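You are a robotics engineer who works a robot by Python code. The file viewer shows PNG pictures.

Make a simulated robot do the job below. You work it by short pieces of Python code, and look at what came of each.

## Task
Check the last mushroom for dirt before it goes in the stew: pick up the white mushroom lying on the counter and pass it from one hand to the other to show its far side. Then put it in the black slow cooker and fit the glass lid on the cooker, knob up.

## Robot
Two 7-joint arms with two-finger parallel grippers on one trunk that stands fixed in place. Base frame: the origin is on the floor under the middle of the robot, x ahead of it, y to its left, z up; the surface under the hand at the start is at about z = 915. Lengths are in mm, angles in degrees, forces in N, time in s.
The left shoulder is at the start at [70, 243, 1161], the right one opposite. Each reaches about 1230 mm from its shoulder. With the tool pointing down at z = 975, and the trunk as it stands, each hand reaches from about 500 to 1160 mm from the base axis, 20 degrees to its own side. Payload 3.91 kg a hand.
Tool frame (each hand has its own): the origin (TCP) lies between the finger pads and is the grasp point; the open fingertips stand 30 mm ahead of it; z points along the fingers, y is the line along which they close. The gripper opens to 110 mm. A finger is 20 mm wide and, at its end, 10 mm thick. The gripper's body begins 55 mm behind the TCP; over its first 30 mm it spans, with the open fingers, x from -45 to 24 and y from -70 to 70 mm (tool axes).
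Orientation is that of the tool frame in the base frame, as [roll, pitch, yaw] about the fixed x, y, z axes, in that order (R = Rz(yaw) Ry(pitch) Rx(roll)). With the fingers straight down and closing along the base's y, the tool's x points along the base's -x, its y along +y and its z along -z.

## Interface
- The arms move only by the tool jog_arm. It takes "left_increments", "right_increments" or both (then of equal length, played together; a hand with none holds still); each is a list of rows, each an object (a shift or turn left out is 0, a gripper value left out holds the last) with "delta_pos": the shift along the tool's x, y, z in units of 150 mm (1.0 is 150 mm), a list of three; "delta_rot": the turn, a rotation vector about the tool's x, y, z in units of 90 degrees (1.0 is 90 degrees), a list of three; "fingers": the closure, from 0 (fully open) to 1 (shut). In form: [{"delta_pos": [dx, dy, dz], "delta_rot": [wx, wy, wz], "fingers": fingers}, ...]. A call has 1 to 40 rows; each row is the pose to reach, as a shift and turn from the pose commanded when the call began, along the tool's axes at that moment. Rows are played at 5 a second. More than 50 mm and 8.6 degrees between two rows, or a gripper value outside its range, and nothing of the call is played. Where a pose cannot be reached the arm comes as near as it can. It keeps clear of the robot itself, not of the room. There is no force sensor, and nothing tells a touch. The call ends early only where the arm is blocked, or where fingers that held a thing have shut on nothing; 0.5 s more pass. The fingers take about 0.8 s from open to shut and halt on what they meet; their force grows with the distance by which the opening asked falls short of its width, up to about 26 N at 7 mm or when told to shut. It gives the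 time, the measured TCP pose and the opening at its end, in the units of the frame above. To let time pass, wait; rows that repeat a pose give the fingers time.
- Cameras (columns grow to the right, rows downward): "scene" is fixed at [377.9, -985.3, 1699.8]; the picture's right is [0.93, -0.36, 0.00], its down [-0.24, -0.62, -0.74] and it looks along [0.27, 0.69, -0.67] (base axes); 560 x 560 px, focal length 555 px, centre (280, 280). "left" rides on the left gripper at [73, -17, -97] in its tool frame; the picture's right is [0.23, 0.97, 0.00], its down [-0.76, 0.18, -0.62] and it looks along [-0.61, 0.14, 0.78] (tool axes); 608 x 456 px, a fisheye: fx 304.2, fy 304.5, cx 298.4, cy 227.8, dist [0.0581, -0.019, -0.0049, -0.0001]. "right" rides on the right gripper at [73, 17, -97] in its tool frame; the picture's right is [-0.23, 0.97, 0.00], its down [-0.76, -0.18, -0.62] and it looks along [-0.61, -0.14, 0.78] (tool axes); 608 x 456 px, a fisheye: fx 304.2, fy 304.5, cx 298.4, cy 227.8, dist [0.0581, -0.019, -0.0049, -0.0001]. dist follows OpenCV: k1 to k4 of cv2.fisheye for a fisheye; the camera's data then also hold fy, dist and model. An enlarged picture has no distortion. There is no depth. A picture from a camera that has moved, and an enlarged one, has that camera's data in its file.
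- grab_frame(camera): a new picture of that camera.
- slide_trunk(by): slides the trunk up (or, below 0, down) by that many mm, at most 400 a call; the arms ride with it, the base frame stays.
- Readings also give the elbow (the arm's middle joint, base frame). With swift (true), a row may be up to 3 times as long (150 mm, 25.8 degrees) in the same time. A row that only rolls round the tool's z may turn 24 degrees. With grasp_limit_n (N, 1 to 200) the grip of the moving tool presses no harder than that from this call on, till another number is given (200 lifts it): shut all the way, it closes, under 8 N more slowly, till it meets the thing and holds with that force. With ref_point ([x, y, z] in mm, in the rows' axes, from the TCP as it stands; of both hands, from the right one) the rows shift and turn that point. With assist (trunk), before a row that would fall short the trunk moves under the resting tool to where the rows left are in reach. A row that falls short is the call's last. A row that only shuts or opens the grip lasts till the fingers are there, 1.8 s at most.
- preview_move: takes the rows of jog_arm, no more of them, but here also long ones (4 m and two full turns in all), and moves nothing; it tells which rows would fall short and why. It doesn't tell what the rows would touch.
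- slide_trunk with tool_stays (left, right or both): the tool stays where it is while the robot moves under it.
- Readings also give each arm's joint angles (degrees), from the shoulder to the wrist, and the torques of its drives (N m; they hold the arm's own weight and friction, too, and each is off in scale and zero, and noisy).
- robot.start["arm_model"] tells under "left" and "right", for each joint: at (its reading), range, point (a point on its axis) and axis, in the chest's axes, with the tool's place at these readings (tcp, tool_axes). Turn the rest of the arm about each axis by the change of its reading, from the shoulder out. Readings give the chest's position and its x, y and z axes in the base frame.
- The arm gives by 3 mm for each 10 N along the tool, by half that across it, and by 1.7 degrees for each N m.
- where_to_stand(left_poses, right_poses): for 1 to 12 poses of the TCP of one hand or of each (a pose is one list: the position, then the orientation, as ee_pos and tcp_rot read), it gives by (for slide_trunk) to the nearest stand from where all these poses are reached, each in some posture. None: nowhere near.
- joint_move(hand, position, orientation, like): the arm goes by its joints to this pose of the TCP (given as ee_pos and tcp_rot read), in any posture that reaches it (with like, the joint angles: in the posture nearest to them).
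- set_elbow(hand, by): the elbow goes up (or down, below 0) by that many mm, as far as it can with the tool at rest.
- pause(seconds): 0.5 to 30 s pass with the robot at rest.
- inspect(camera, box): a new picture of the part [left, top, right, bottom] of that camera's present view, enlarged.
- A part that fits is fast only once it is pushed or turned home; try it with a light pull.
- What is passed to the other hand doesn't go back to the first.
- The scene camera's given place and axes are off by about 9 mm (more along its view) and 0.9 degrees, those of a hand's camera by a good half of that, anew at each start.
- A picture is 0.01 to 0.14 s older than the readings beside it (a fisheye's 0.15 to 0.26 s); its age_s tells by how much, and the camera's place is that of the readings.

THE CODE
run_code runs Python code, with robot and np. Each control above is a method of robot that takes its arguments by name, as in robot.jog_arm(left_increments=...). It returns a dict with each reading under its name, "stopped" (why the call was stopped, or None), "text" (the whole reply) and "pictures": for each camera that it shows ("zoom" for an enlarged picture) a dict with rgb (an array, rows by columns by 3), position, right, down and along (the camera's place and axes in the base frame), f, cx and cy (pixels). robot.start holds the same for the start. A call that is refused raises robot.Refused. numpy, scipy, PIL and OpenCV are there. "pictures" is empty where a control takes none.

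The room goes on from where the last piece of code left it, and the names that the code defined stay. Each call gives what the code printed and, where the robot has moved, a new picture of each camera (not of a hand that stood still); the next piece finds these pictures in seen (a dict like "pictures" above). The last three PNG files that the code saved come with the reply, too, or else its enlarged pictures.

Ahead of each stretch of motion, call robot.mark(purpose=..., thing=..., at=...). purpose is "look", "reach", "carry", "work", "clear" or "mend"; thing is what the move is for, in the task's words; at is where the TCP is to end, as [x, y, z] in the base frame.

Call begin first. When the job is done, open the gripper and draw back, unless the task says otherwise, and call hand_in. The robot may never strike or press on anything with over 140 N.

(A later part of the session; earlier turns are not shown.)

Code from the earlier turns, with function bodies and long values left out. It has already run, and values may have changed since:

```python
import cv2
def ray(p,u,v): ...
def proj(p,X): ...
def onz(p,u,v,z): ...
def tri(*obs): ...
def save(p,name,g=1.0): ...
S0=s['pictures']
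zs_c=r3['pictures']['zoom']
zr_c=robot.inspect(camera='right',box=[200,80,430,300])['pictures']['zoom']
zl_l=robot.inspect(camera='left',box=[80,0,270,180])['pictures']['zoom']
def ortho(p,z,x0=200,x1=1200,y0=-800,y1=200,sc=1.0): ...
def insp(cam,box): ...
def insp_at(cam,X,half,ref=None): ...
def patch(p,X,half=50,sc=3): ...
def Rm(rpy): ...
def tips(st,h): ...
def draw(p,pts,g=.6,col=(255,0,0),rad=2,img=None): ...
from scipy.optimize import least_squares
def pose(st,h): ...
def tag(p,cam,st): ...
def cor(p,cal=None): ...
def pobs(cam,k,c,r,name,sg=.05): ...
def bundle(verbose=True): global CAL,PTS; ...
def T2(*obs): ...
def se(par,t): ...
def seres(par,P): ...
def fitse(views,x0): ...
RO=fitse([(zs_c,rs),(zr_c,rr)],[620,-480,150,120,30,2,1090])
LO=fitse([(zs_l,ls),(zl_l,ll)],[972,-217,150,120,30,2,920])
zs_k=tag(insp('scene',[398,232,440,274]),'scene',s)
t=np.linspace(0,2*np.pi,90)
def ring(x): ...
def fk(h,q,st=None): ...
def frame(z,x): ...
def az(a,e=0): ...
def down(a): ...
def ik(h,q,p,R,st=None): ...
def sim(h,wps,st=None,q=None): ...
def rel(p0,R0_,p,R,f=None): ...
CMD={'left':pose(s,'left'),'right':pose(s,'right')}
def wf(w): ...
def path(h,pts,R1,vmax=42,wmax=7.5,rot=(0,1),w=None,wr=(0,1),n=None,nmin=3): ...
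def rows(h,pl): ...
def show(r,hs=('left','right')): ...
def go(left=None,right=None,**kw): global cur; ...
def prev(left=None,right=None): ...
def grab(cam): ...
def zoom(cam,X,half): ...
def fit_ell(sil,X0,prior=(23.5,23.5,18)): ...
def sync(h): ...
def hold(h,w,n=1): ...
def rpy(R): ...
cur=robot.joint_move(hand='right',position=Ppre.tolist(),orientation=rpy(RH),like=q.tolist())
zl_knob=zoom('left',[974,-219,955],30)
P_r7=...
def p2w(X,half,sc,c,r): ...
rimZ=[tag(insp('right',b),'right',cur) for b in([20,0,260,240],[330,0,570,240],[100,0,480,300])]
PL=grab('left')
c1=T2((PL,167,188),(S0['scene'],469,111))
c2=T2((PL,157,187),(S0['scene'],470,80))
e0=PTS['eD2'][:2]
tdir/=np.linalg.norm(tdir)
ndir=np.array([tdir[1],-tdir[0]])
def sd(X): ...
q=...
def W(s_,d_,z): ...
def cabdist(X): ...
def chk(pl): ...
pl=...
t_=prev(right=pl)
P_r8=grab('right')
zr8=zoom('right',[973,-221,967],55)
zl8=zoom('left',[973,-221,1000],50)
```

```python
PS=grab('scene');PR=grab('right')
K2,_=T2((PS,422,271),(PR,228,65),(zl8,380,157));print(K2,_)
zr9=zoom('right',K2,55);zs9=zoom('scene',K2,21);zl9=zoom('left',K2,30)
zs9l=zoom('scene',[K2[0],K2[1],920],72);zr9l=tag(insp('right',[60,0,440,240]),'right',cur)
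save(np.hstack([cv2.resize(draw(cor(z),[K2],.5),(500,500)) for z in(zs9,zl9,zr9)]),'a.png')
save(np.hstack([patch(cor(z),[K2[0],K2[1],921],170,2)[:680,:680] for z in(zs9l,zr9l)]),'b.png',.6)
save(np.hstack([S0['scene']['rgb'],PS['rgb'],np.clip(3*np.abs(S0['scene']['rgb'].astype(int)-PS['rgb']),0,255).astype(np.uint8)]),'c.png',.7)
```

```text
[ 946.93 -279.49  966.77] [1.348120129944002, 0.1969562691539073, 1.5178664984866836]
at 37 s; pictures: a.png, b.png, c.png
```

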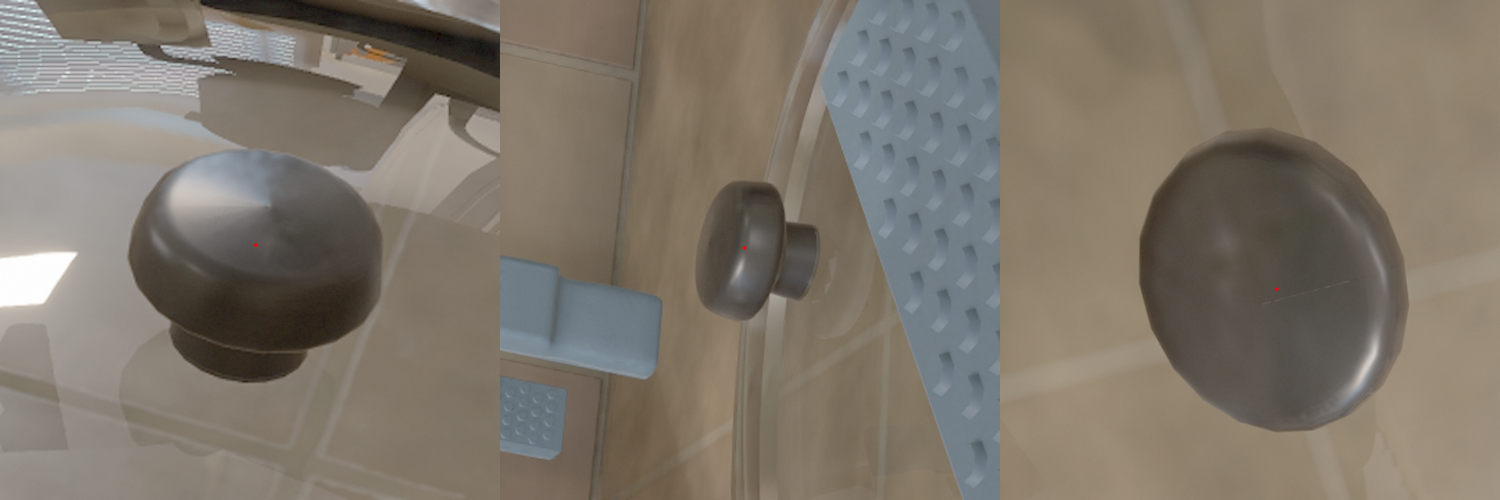

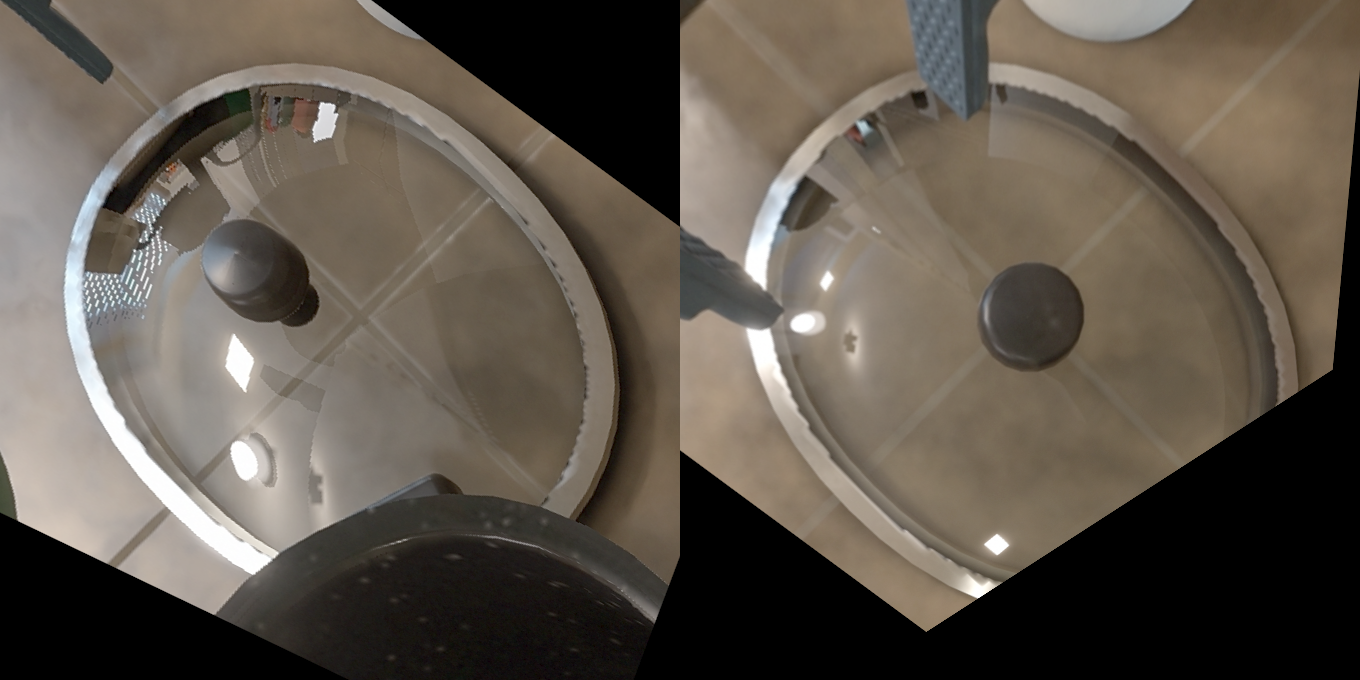

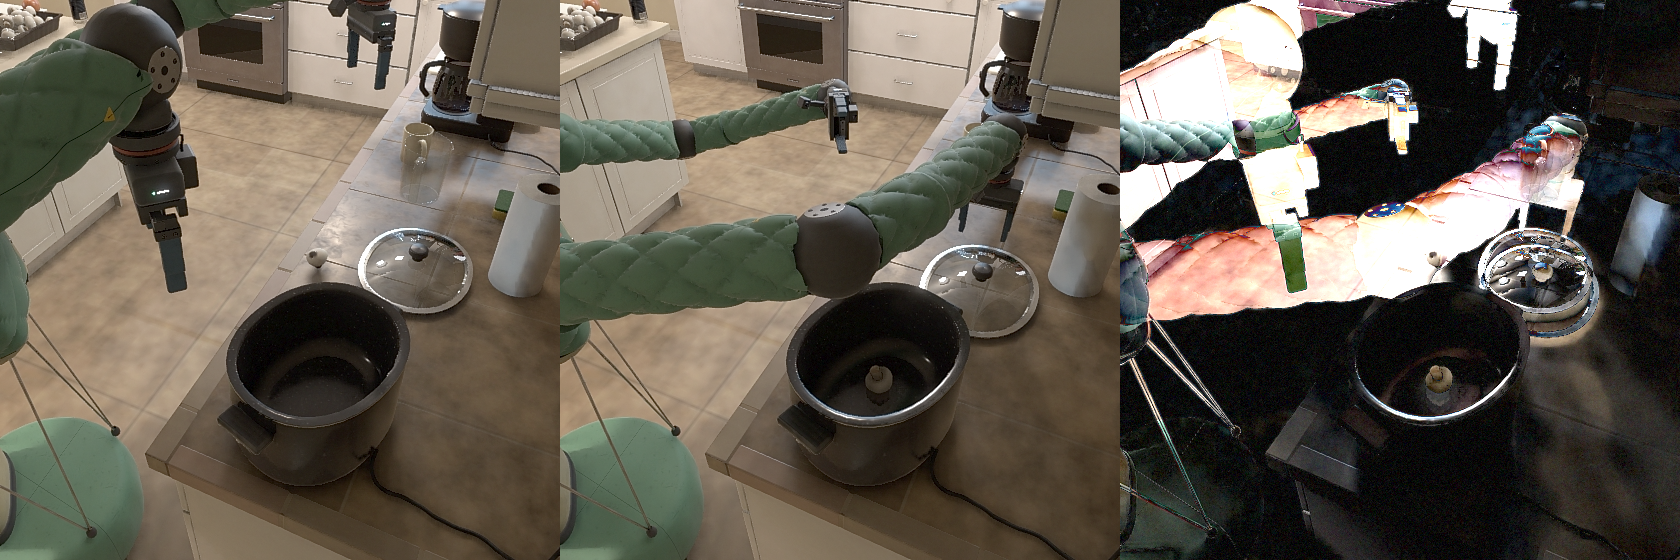

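```python
from scipy.ndimage import map_coordinates,gaussian_filter1d
def edges(p,par,z,span=5,N=180,thr=2.0):
    pc=cor(p);tt=np.linspace(0,2*np.pi,N,endpoint=False);B=se(par[:6],tt);Tn=se(par[:6],tt+1e-3)-B;Tn/=np.linalg.norm(Tn,axis=1)[:,None];Nn=np.c_[Tn[:,1],-Tn[:,0]]
    off=np.arange(-span,span+.01,.25);img=255*(p['rgb']/255.)**.6;out=[];Hh,Ww=img.shape[:2]
    for b,n_,t_ in zip(B,Nn,Tn):
        pr=0;ok=True
        for k in(-1.5,0,1.5):
            uv=proj(pc,np.c_[b+k*t_+off[:,None]*n_,np.full(len(off),z)])
            if uv.min()<1 or uv[:,0].max()>Ww-2 or uv[:,1].max()>Hh-2:ok=False;break
            pr=pr+np.stack([map_coordinates(img[...,c],[uv[:,1],uv[:,0]],order=1) for c in range(3)],1)/3
        if not ok:continue
        g=np.linalg.norm(gaussian_filter1d(pr,1.5,axis=0,order=1),axis=1);i=g.argmax()
        if g[i]>thr and 1<i<len(off)-2:out.append(np.r_[b+off[i]*n_,z])
    return np.array(out)
def fit2(P,par,fixn=None):
    f=(lambda x:np.r_[x,fixn]) if fixn else (lambda x:x)
    r=least_squares(lambda x:seres(f(x),P),par[:5] if fixn else par[:6],loss='cauchy',f_scale=.5);return f(r.x),np.median(abs(r.fun)),len(P)
X=[K2[0],K2[1],921]
A_=np.array([p2w(X,170,2,*q) for q in[(64,285),(70,230),(90,185),(120,145),(160,110),(210,80),(260,66),(300,63),(360,71),(420,95),(480,133),(540,192),(580,255),(608,320),(617,385),(611,445),(595,490),(75,355),(100,425),(145,490),(200,540),(255,573),(298,596)]])
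L2=fit2(A_,np.r_[K2[:2],147,122,52,2.1]);print('manual',L2)
for nm,z in(('scene',zs9l),('right',zr9l),('rightfull',PR)):print(nm,fit2(edges(z,L2[0],921,3),L2[0],2.1))
for nm,z in(('scene',zs_c),('right0',zr_c),('right7',P_r7)):
    for zz in(1090,1092):print('rim',nm,zz,fit2(edges(z,RO[0],zz,4),RO[0],2.12))
h=PTS['h2']-PTS['h1'];print('handle',np.degrees(np.arctan2(h[1],h[0]))+90,np.degrees(np.arctan2(*(RO[0][:2]-(PTS['h1']+PTS['h2'])[:2]/2)[::-1])))
print(onz(cor(zr9),274*608/500,280*608/500,966))
```

```text
manual (array([ 948.1 , -279.77,  146.6 ,  122.68,   46.25,    2.12]), np.float64(0.43683455844890773), 23)
scene (array([ 947.93, -279.26,  147.  ,  121.16,   45.42,    2.1 ]), np.float64(0.4291613602352271), 131)
right (array([ 947.54, -280.22,  147.79,  121.96,   45.  ,    2.1 ]), np.float64(0.4563977774438399), 119)
rightfull (array([ 949.74, -278.62,  144.36,  121.74,   46.25,    2.1 ]), np.float64(0.4305924776120378), 95)
rim scene 1090 (array([ 618.53, -491.23,  148.51,  122.62,   29.02,    2.12]), np.float64(0.45474052363498174), 179)
rim scene 1092 (array([ 617.76, -492.84,  148.1 ,  122.24,   28.92,    2.12]), np.float64(0.4876438249233601), 180)
rim right0 1090 (array([ 620.08, -493.29,  149.76,  121.87,   27.72,    2.12]), np.float64(0.3385503343342222), 152)
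rim right0 1092 (array([ 618.47, -493.15,  149.13,  121.14,   27.76,    2.12]), np.float64(0.28516284141222314), 150)
rim right7 1090 (array([ 619.7 , -494.51,  150.62,  122.88,   27.86,    2.12]), np.float64(0.12922800748037844), 89)
rim right7 1092 (array([ 619.06, -494.56,  149.11,  121.42,   27.57,    2.12]), np.float64(0.17806208739686724), 87)
handle 28.090579061416783 27.65900908716072
[ 946.13 -280.44  966.  ]
at 37 s; pictures: none, as the robot has not moved
```

```python
sync('right')
pl=path('right',[[948,-278,1040],[947,-280,1015],[947,-280,981.5]],down(225.5),vmax=24)
pl=pl+[(pl[-1][0],pl[-1][1],wf(76)),(pl[-1][0],pl[-1][1],1.0)]
t_=prev(right=pl);print(len(pl),t_)
if t_.startswith('every'):
    robot.mark(purpose='reach',thing='glass lid',at=[947,-280,981])
    go(right=pl,grasp_limit_n=200)
    zl10=zoom('left',K2,40);zs10=zoom('scene',[K2[0],K2[1],920],72)
    save(np.hstack([zl10['rgb'],cv2.resize(zs10['rgb'],(608,608))]),'a.png',.55)
    print(fit2(edges(zs10,L2[0],921,3),L2[0],2.1))
```

```text
9 every row is in reach
t 40.9 stopped None chest [13.7, 0.1, 1161.2]
right [947.8, -281.5, 980.2] [179.7, -0.3, -134.3] w 44.0 q [105.5, 36.3, -114.4, 75.7, 105.9, -78.6, -10.5] elbow [514.7, -536.3, 1269.9] tau [51.16, -2.85, 15.23, -7.81, 0.12, 0.06, 0.32]
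(array([ 947.07, -281.12,  148.52,  120.22,   43.99,    2.1 ]), np.float64(0.3036951342466949), 83)
at 41 s; pictures: scene, right, a.png
```

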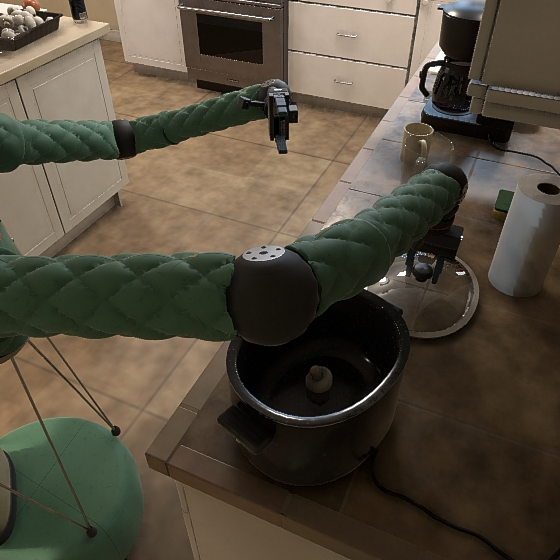

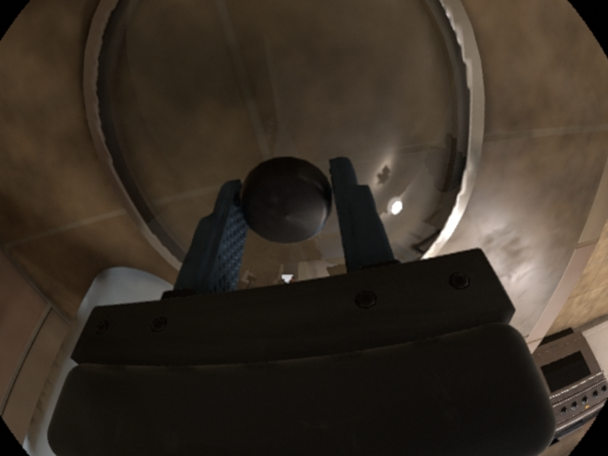

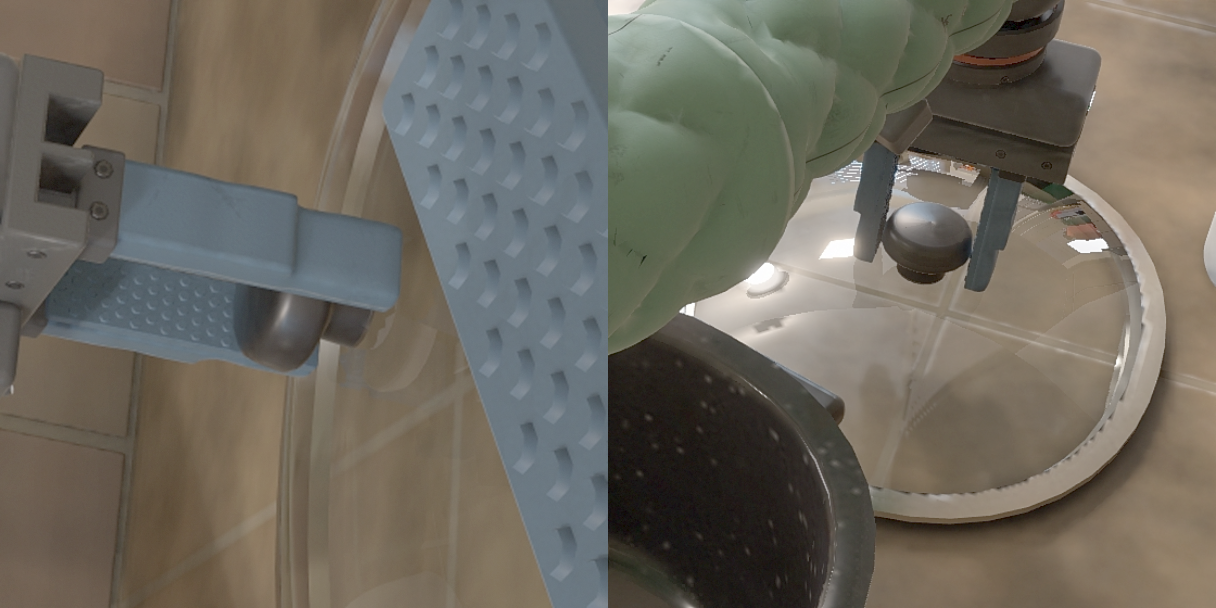

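```python
PG=grab('right');TG=pose(cur,'right');zrG=tag(insp('right',[40,0,520,290]),'right',cur)
print(sd(TG[0]),fit2(edges(PG,L2[0],921,4),L2[0],2.1))
pl=path('right',[CMD['right'][0]+[0,0,45],W(455,215,1125),W(410,200,1212),[650,-465,1212],[619,-494,1186]],down(208.3),rot=(.2,1),vmax=32)
t_=prev(right=pl);print(len(pl),t_);chk(pl)
cook=np.r_[ring(RO[0]),[[*(RO[0][:2]+177*az(28)[:2]+k*az(118)[:2]),1065] for k in(-38,0,38)]]
for p,R_,f in pl:
    yaw=np.degrees(np.arctan2(R_[1,0],R_[0,0]));print((round(p[2]-69),round(seres(np.r_[p[:2],148,122,yaw,2.1],cook).min())),end=' ')
```

```text
[462. 304. 980.] (array([ 948.02, -282.77,  150.77,  121.75,   45.06,    2.1 ]), np.float64(0.22198832925130318), 71)
25 every row is in reach
[ 947. -280.  984.] rim 244 wrist [ 463.  302. 1174.] cab 154
[ 947. -280.  991.] rim 244 wrist [ 463.  301. 1181.] cab 147
[ 945. -278. 1004.] rim 243 wrist [ 462.  299. 1194.] cab 135
[ 941. -275. 1020.] rim 242 wrist [ 462.  294. 1210.] cab 121
[ 933. -269. 1041.] rim 239 wrist [ 461.  284. 1231.] cab 105
[ 921. -259. 1063.] rim 236 wrist [ 460.  269. 1253.] cab 91
[ 906. -246. 1087.] rim 232 wrist [ 458.  249. 1277.] cab 83
[ 890. -236. 1112.] rim 227 wrist [ 453.  231. 1302.] cab 84
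[ 874. -232. 1139.] rim 219 wrist [ 445.  216. 1329.] cab 92
[ 860. -234. 1166.] rim 208 wrist [ 434.  208. 1356.] cab 100
[ 843. -247. 1188.] rim 187 wrist [ 412.  205. 1378.] cab 105
[ 822. -267. 1200.] rim 158 wrist [ 383.  205. 1390.] cab 113
[ 801. -290. 1207.] rim 127 wrist [ 353.  206. 1397.] cab 128
[ 780. -313. 1210.] rim 96 wrist [ 322.  207. 1400.] cab 148
[ 760. -336. 1212.] rim 65 wrist [ 291.  209. 1402.] cab 171
[ 740. -360. 1212.] rim 34 wrist [ 259.  212. 1402.] cab 196
[ 719. -384. 1212.] rim 2 wrist [ 228.  214. 1402.] cab 223
[ 699. -407. 1210.] rim -29 wrist [ 197.  216. 1400.] cab 251
[ 678. -431. 1208.] rim -60 wrist [ 166.  218. 1398.] cab 279
[ 660. -451. 1204.] rim -87 wrist [ 139.  220. 1394.] cab 304
[ 645. -467. 1200.] rim -110 wrist [ 117.  221. 1390.] cab 325
[ 634. -480. 1195.] rim -127 wrist [ 100.  221. 1385.] cab 341
[ 625. -488. 1191.] rim -139 wrist [  88.  221. 1381.] cab 353
[ 621. -493. 1187.] rim -141 wrist [  82.  221. 1377.] cab 359
[ 619. -494. 1186.] rim -121 wrist [  79.  221. 1376.] cab 362
(915, 67) (922, 67) (935, 66) (951, 64) (972, 60) (994, 55) (1018, 50) (1043, 45) (1070, 38) (1097, 28) (1119, 8) (1131, -19) (1138, -47) (1141, -74) (1143, -94) (1143, -114) (1143, -135) (1141, -118) (1139, -87) (1135, -59) (1131, -37) (1126, -21) (1122, -9) (1118, -3) (1117, -2)
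at 41 s; pictures: scene, 145_zoom.png
```

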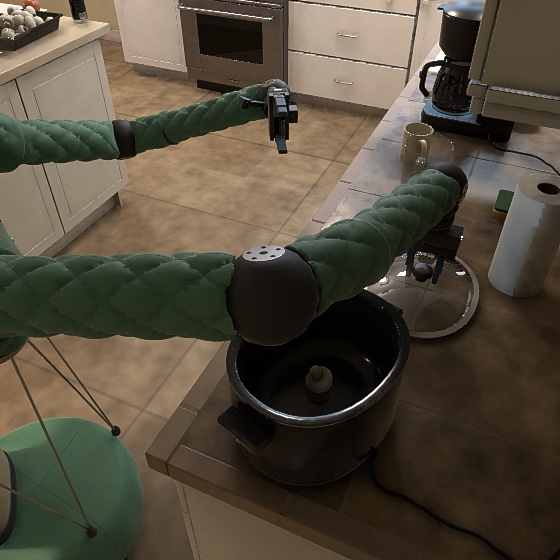

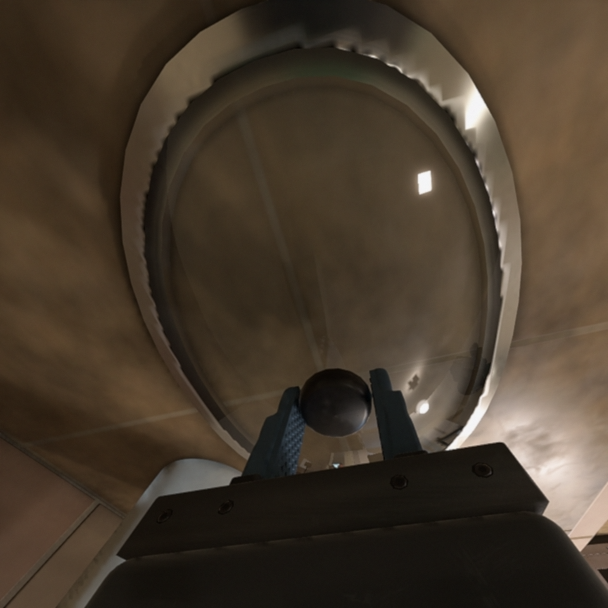

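```python
pl=path('right',[CMD['right'][0]+[0,0,42],W(466,212,1115),W(440,198,1230),[655,-460,1226],[619,-494,1186]],down(208.3),rot=(.2,1),vmax=32)
t_=prev(right=pl);print(len(pl),t_)
cl=[(round(p[2]-69),round(seres(np.r_[p[:2],148,122,np.degrees(np.arctan2(R_[1,0],R_[0,0])),2.1],cook).min()),round(cabdist(p+[0,0,190]))) for p,R_,f in pl];print(cl)
if t_.startswith('every') and min(c[2] for c in cl)>80:
    robot.mark(purpose='carry',thing='glass lid',at=[619,-494,1153])
    go(right=pl)
    PH=grab('right');zrH=tag(insp('right',[40,0,520,290]),'right',cur);zlH=zoom('left',[618,-492,1110],62);zsH=zoom('scene',[618,-492,1110],110)
    save(np.hstack([zrG['rgb'],zrH['rgb']]),'a.png',.5);save(np.hstack([np.rot90(zlH['rgb'],-1),cv2.resize(zsH['rgb'],(608,608))]),'b.png',.55)
```

```text
26 every row is in reach
[(915, 67, 161), (922, 67, 154), (934, 66, 142), (950, 64, 127), (970, 61, 109), (991, 58, 95), (1014, 56, 88), (1040, 55, 90), (1069, 53, 95), (1099, 48, 102), (1127, 35, 105), (1143, 9, 106), (1152, -20, 115), (1157, -49, 130), (1159, -76, 149), (1159, -95, 173), (1158, -118, 199), (1156, -125, 227), (1153, -113, 255), (1149, -82, 283), (1143, -55, 308), (1136, -34, 328), (1129, -19, 343), (1123, -8, 354), (1119, -3, 360), (1117, -2, 362)]
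t 47.2 stopped None chest [10.5, -2.6, 1160.3]
right [621.3, -497.7, 1186.9] [179.8, 0.1, -151.5] w 44.0 q [133.2, 75.9, -113.9, 113.2, 106.2, -102.3, 8.5] elbow [201.5, -759.7, 1262.9] tau [25.87, -27.07, 16.71, -6.64, -0.35, 0.32, 0.35]
at 47 s; pictures: scene, right, a.png, b.png
```

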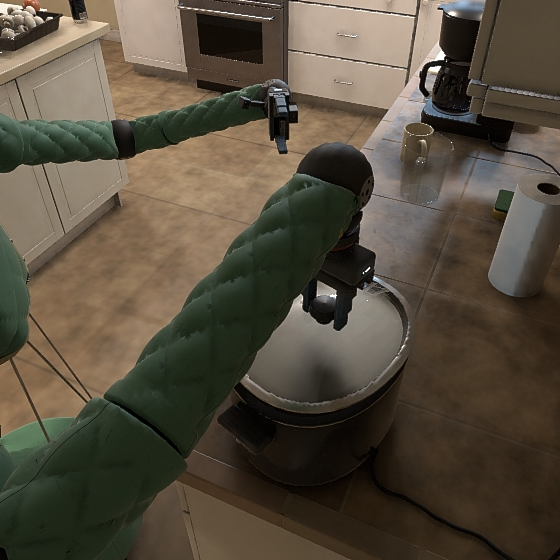

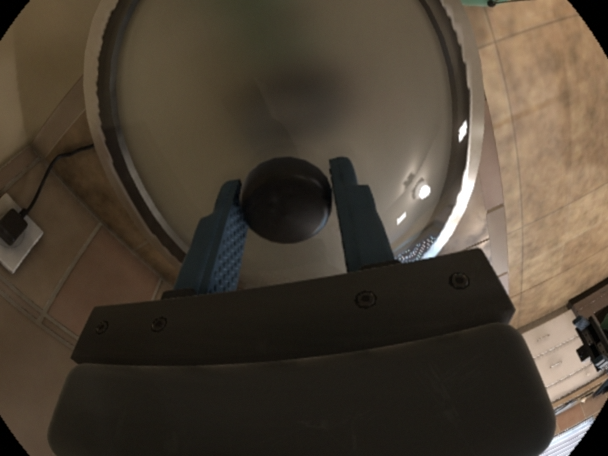

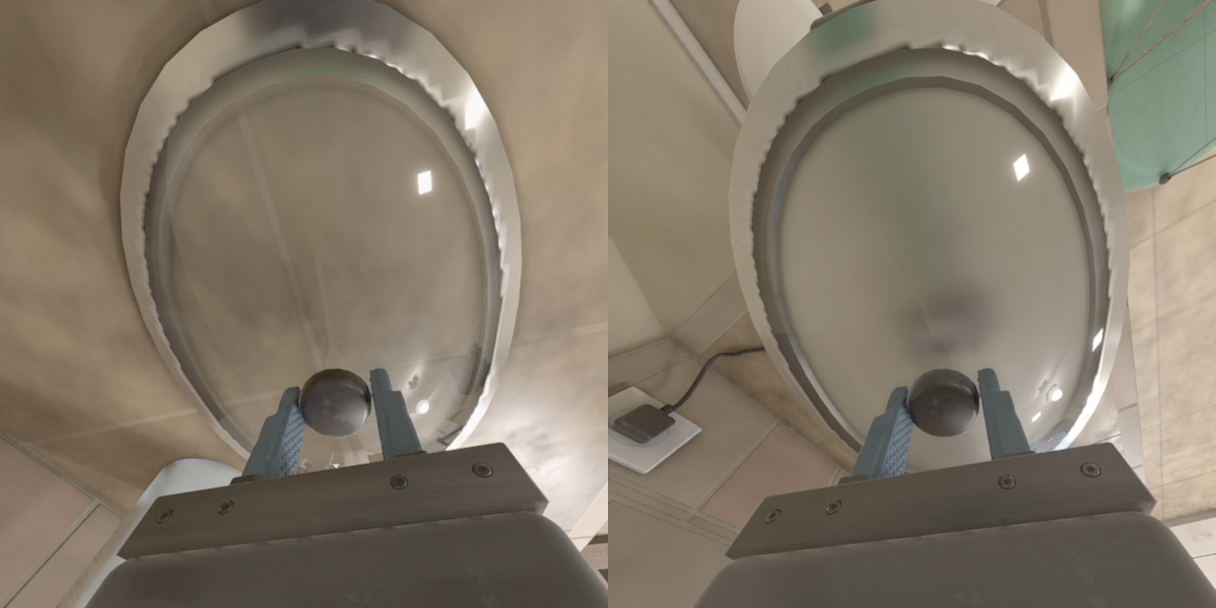

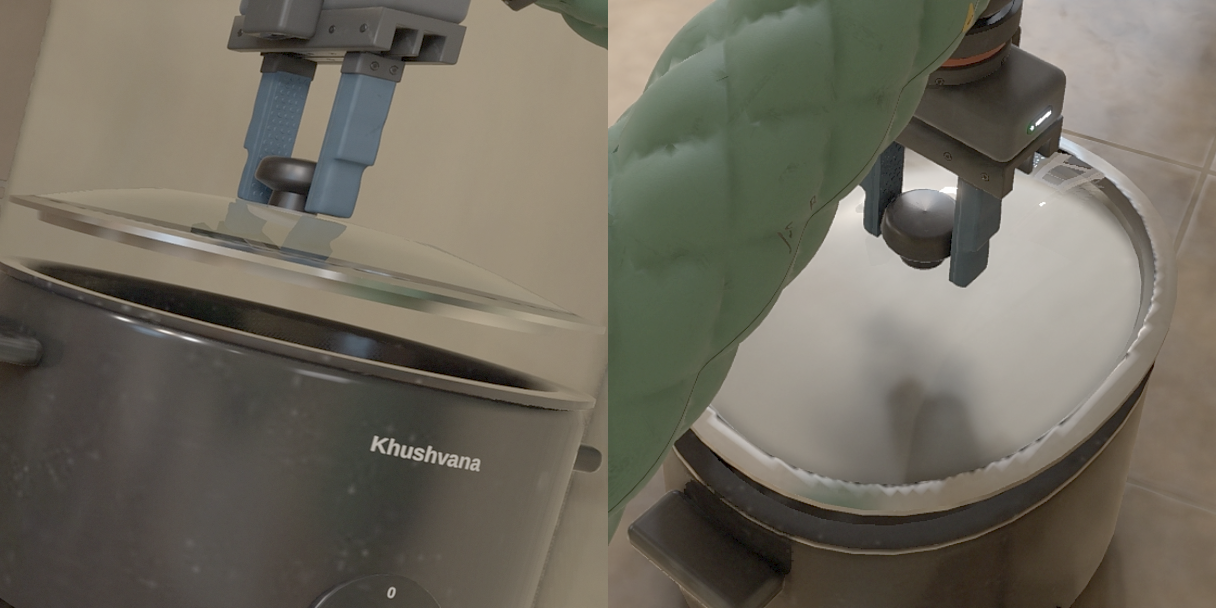

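```python
pR,RR=pose(cur,'right');zL=pR[2]-59.2
par=np.r_[pR[:2],149,122,28,2.12]
for nm,z in(('PH',PH),('zrH',zrH),('scene',zsH)):print('lid',nm,fit2(edges(z,par,zL,4,thr=1.2),par,2.12))
for nm,z in(('P7',P_r7),('rimZ2',rimZ[2]),('scene now',zsH),('scene0',zs_c)):print('rim',nm,fit2(edges(z,RO[0],1091,4,thr=1.2),RO[0],2.12))
CK=np.r_[619,-494,149,122,27.9,2.12,1091];LD=np.r_[pR[:2],149,122,28,2.12,zL]
save(np.hstack([np.rot90(draw(cor(zlH),np.r_[ring(CK),ring(LD)],.55,rad=1),-1),cv2.resize(draw(cor(zsH),np.r_[ring(CK),ring(LD)],.55,rad=1),(608,608))]),'a.png')
a1=patch(cor(zrH),[*pR[:2],zL],170,2.5)[:850,:850];a2=patch(cor(zr_c),[619,-494,1091],170,2.5)[:850,:850]
def ov(a,par):
    a=(255*(a/255.)**.5).astype(np.uint8).copy()
    for x,y in se(par[:6],t)-par[:2]:cv2.circle(a,(int(round((170-y)*2.5)),int(round((170-x)*2.5))),1,(255,0,0),-1)
    return a
save(np.hstack([ov(a1,LD),ov(a2,CK)]),'b.png')
e1=zoom('left',[*(CK[:2]+140*az(-5)[:2]),1108],18);e2=zoom('left',[*(CK[:2]-140*az(-5)[:2]),1108],18)
save(np.hstack([np.rot90(draw(cor(z),np.r_[ring(CK),ring(LD)],.55,rad=1),-1) for z in(e1,e2)]),'c.png')
```

```text
lid PH (array([ 621.81, -498.21,  149.98,  121.04,   27.62,    2.12]), np.float64(0.19456907034842175), 78)
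lid zrH (array([ 621.73, -497.99,  148.62,  121.26,   27.78,    2.12]), np.float64(0.30917561451018116), 115)
lid scene (array([ 620.3 , -499.28,  147.3 ,  119.36,   29.65,    2.12]), np.float64(0.2751769542137481), 105)
rim P7 (array([ 619.45, -494.54,  149.71,  122.21,   27.68,    2.12]), np.float64(0.19008011243630563), 95)
rim rimZ2 (array([ 619.6 , -494.25,  151.12,  122.31,   27.5 ,    2.12]), np.float64(0.12758780724693963), 84)
rim scene now (array([ 619.48, -494.18,  147.81,  119.02,   31.06,    2.12]), np.float64(0.3574470871855624), 123)
rim scene0 (array([ 618.01, -492.1 ,  148.54,  122.41,   28.93,    2.12]), np.float64(0.44039249409219394), 180)
at 47 s; pictures: a.png, b.png, c.png
```

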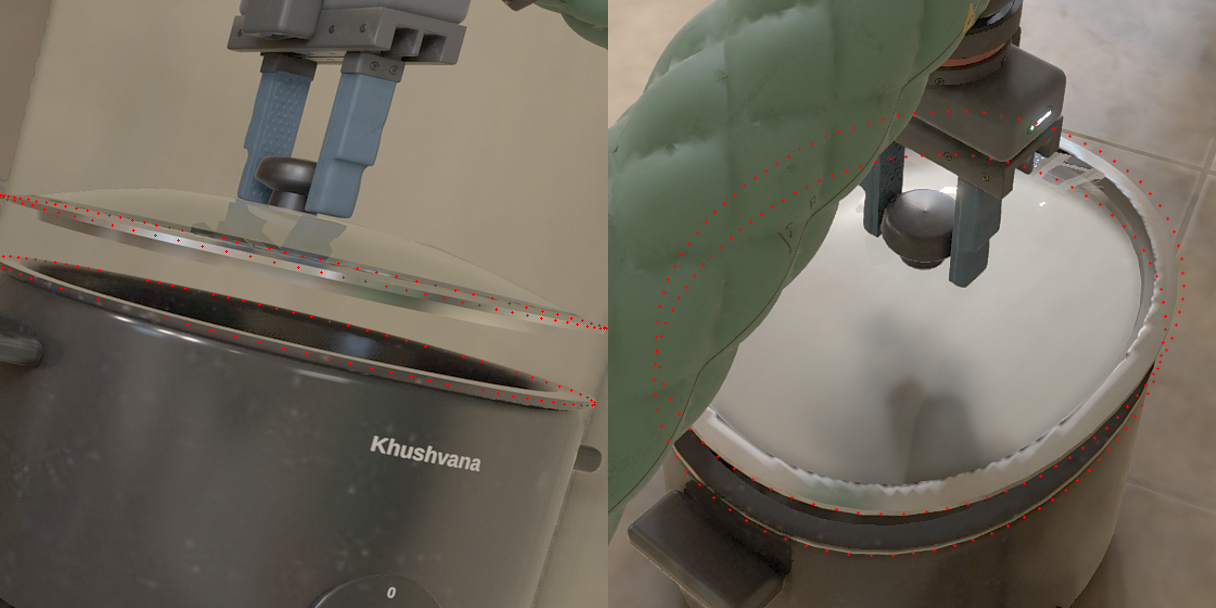

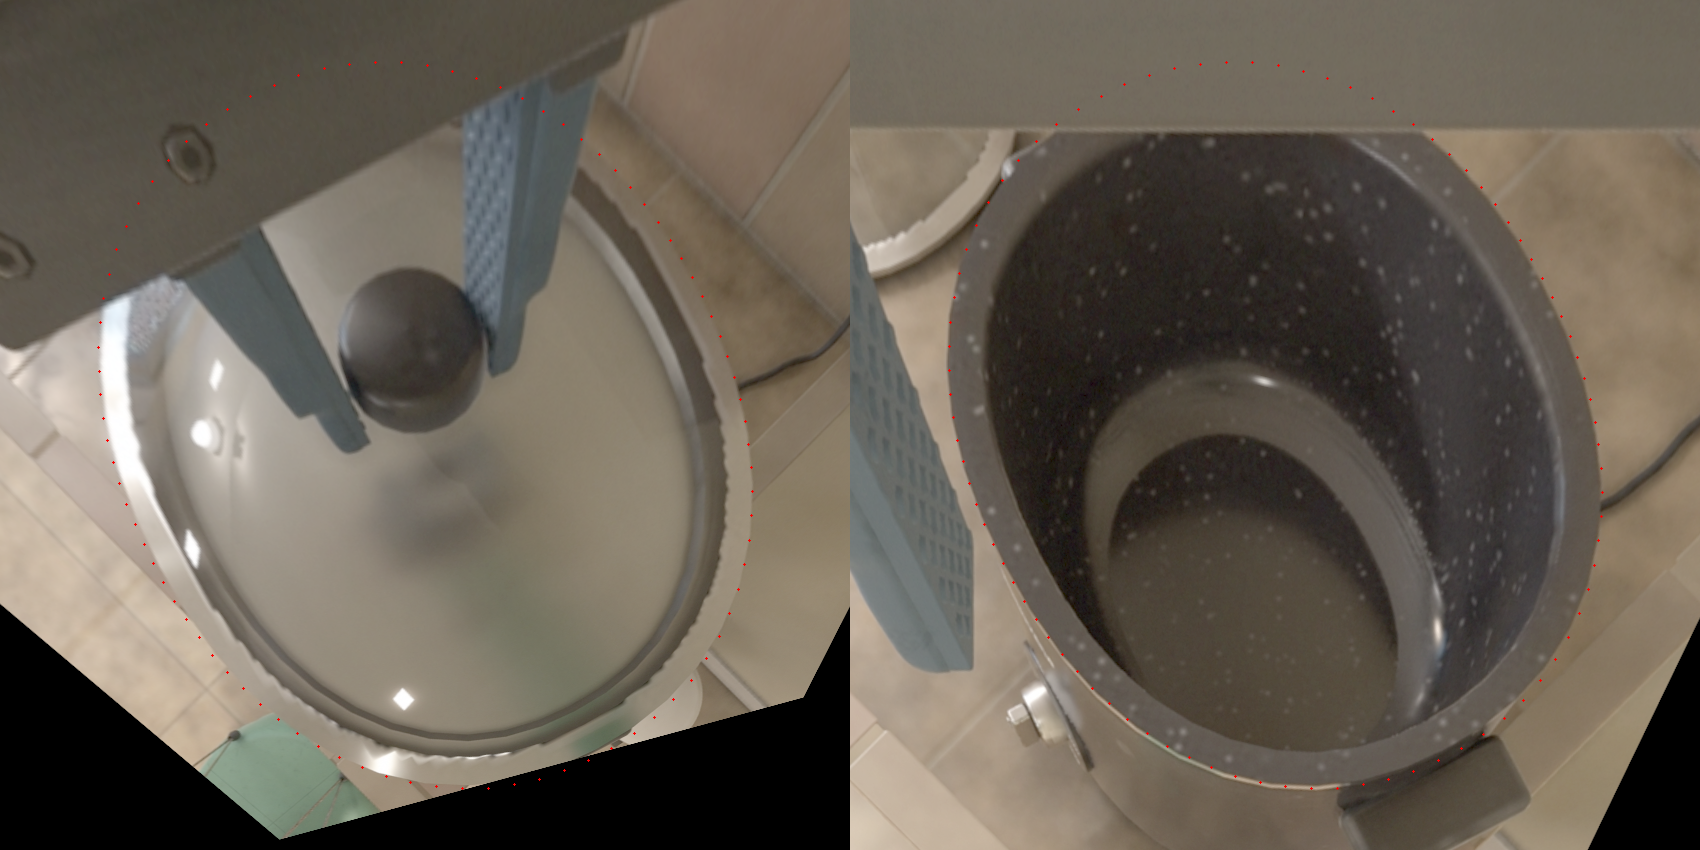

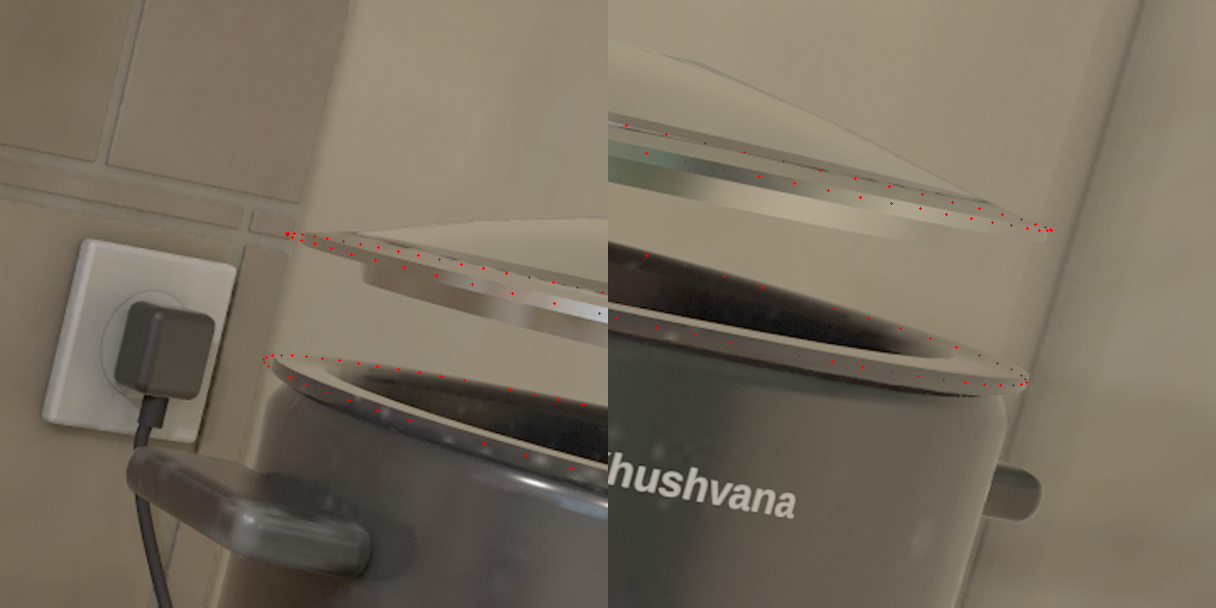

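```python
sync('right');p0,R_=CMD['right']
pl=path('right',[[618.8,-493.7,1176],[618.8,-493.7,1168],[618.8,-493.7,1153]],down(208.5),vmax=9)
robot.mark(purpose='carry',thing='glass lid',at=[619,-494,1153])
go(right=pl)
def look_lid():
    e1=zoom('left',[*(CK[:2]+140*az(-5)[:2]),1098],18);e2=zoom('left',[*(CK[:2]-140*az(-5)[:2]),1098],18)
    save(np.hstack([np.rot90(z['rgb'],-1) for z in(e1,e2)]),'a.png',.55)
    zl=zoom('left',[618,-492,1100],62);zs=zoom('scene',[618,-492,1092],110)
    save(np.hstack([np.rot90(zl['rgb'],-1),cv2.resize(zs['rgb'],(608,608))]),'b.png',.55)
    return zl,zs
zlS,zsS=look_lid()
zrS=tag(insp('right',[40,0,520,290]),'right',cur);save(np.hstack([zrH['rgb'],zrS['rgb']]),'c.png',.5)
```

```text
t 48.6 stopped None chest [10.2, -2.7, 1160.4]
right [617.5, -492.9, 1154.6] [179.8, -0.3, -151.5] w 44.0 q [130.7, 76.8, -114.2, 115.1, 104.3, -100.2, 9.2] elbow [197.0, -760.6, 1251.9] tau [24.05, -25.29, 14.65, -5.47, -0.34, 0.44, 0.47]
at 49 s; pictures: scene, right, a.png, b.png, c.png
```

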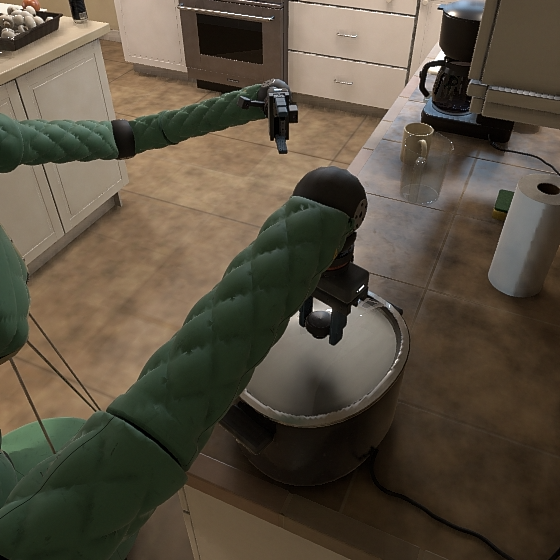

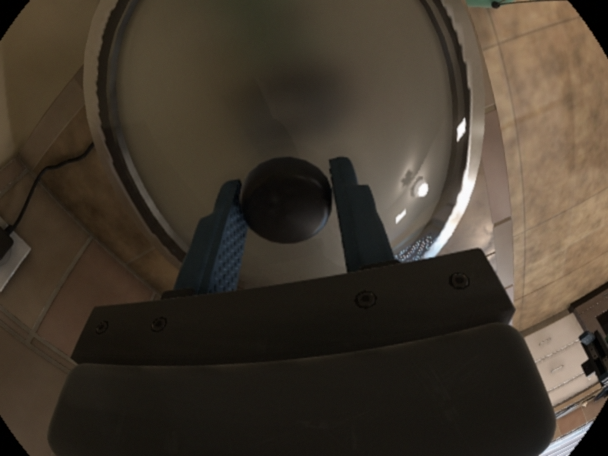

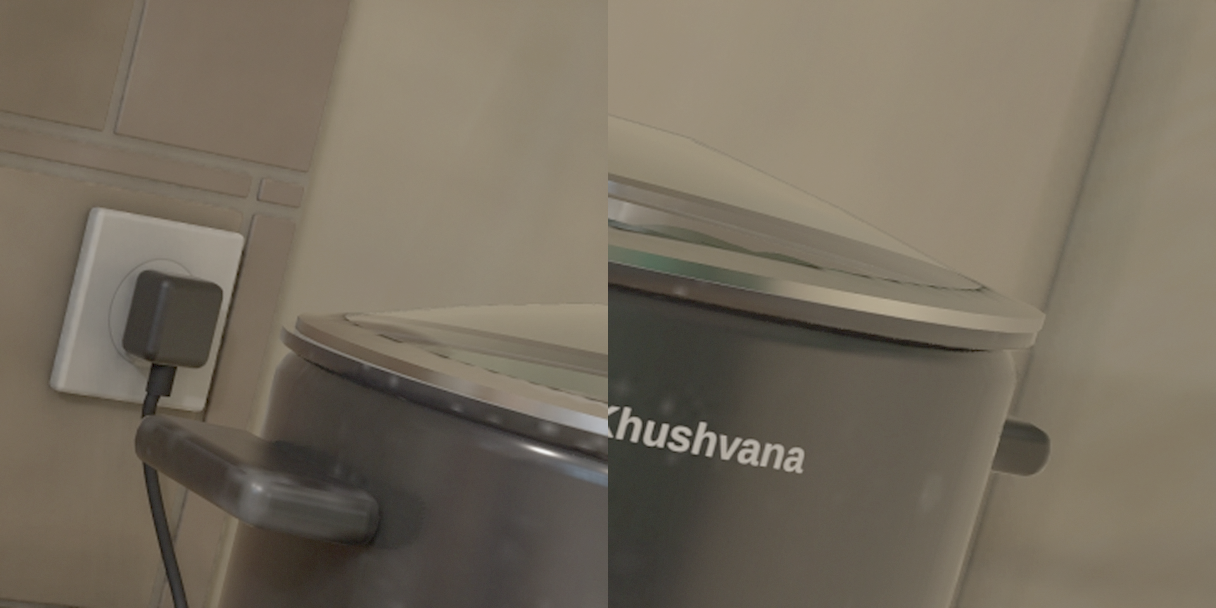

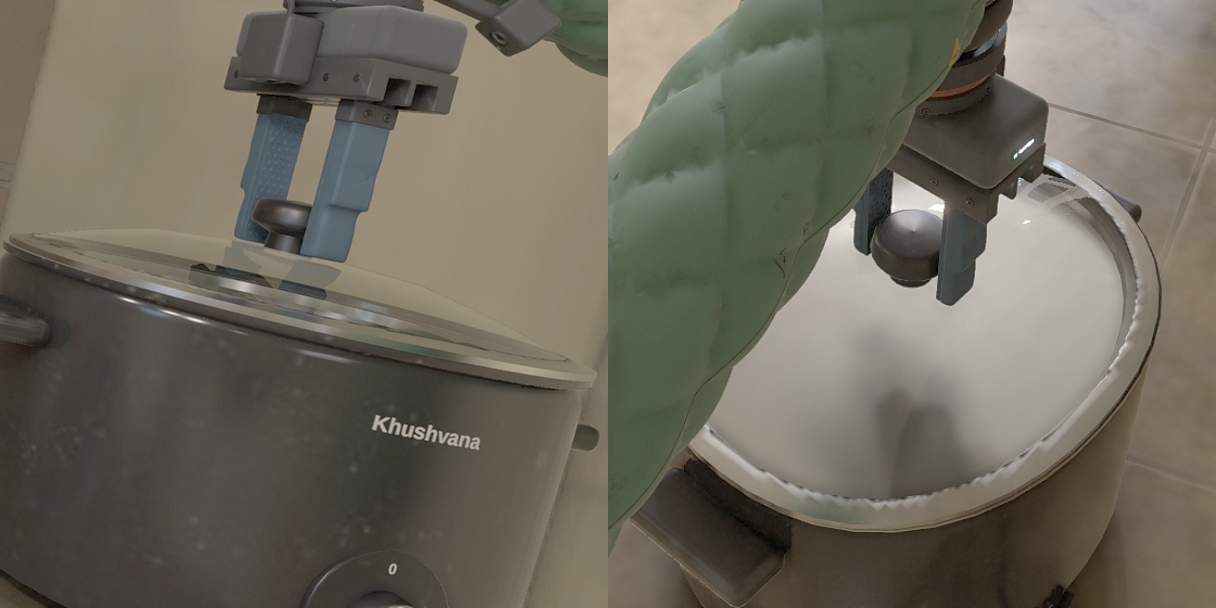

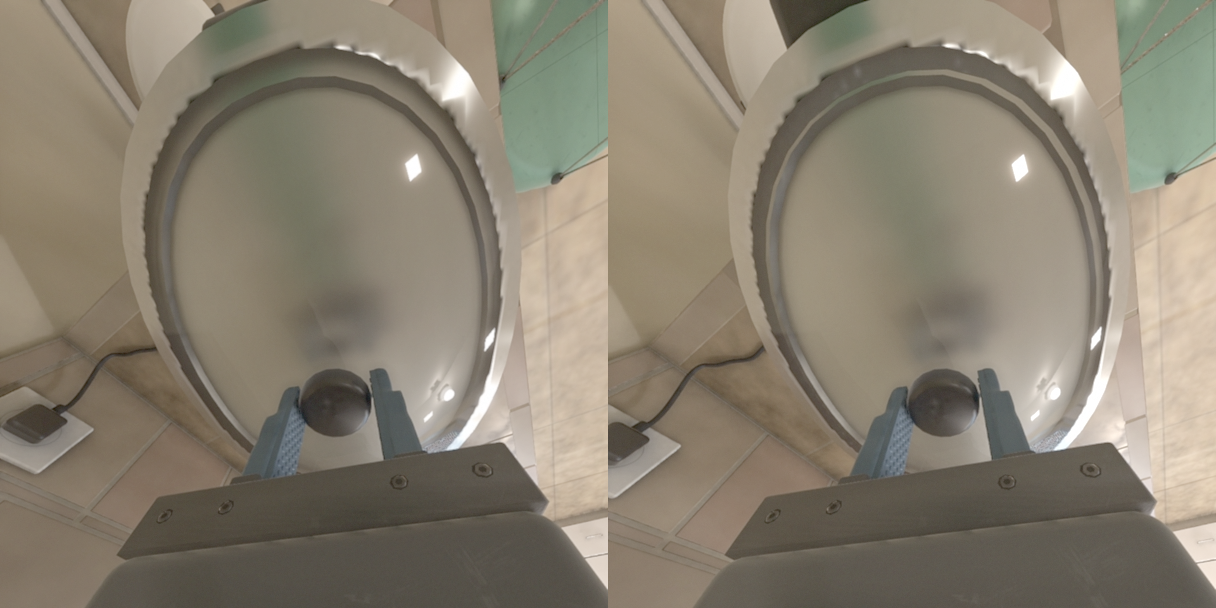

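```python
p0,R_=CMD['right']
pl=hold('right',90)+path('right',[p0+[0,0,90],[555,-470,1285]],R_)
t_=prev(right=pl);print(len(pl),t_)
if t_.startswith('every'):
    robot.mark(purpose='clear',thing='glass lid',at=[555,-470,1285])
    go(right=pl)
    look_lid();PS=grab('scene')
    save(np.hstack([S0['scene']['rgb'],PS['rgb'],np.clip(3*np.abs(S0['scene']['rgb'].astype(int)-PS['rgb']),0,255).astype(np.uint8)]),'c.png',.7)
```

```text
6 every row is in reach
t 50.9 stopped None chest [9.9, -2.3, 1160.1]
right [555.2, -469.4, 1283.9] [179.8, -0.3, -151.5] w 90.4 q [140.0, 75.6, -108.4, 116.2, 114.6, -111.3, 14.9] elbow [186.0, -756.1, 1280.4] tau [20.58, -28.56, 12.26, -7.57, -0.19, 0.24, 0.33]
at 51 s; pictures: scene, right, a.png, b.png, c.png
```

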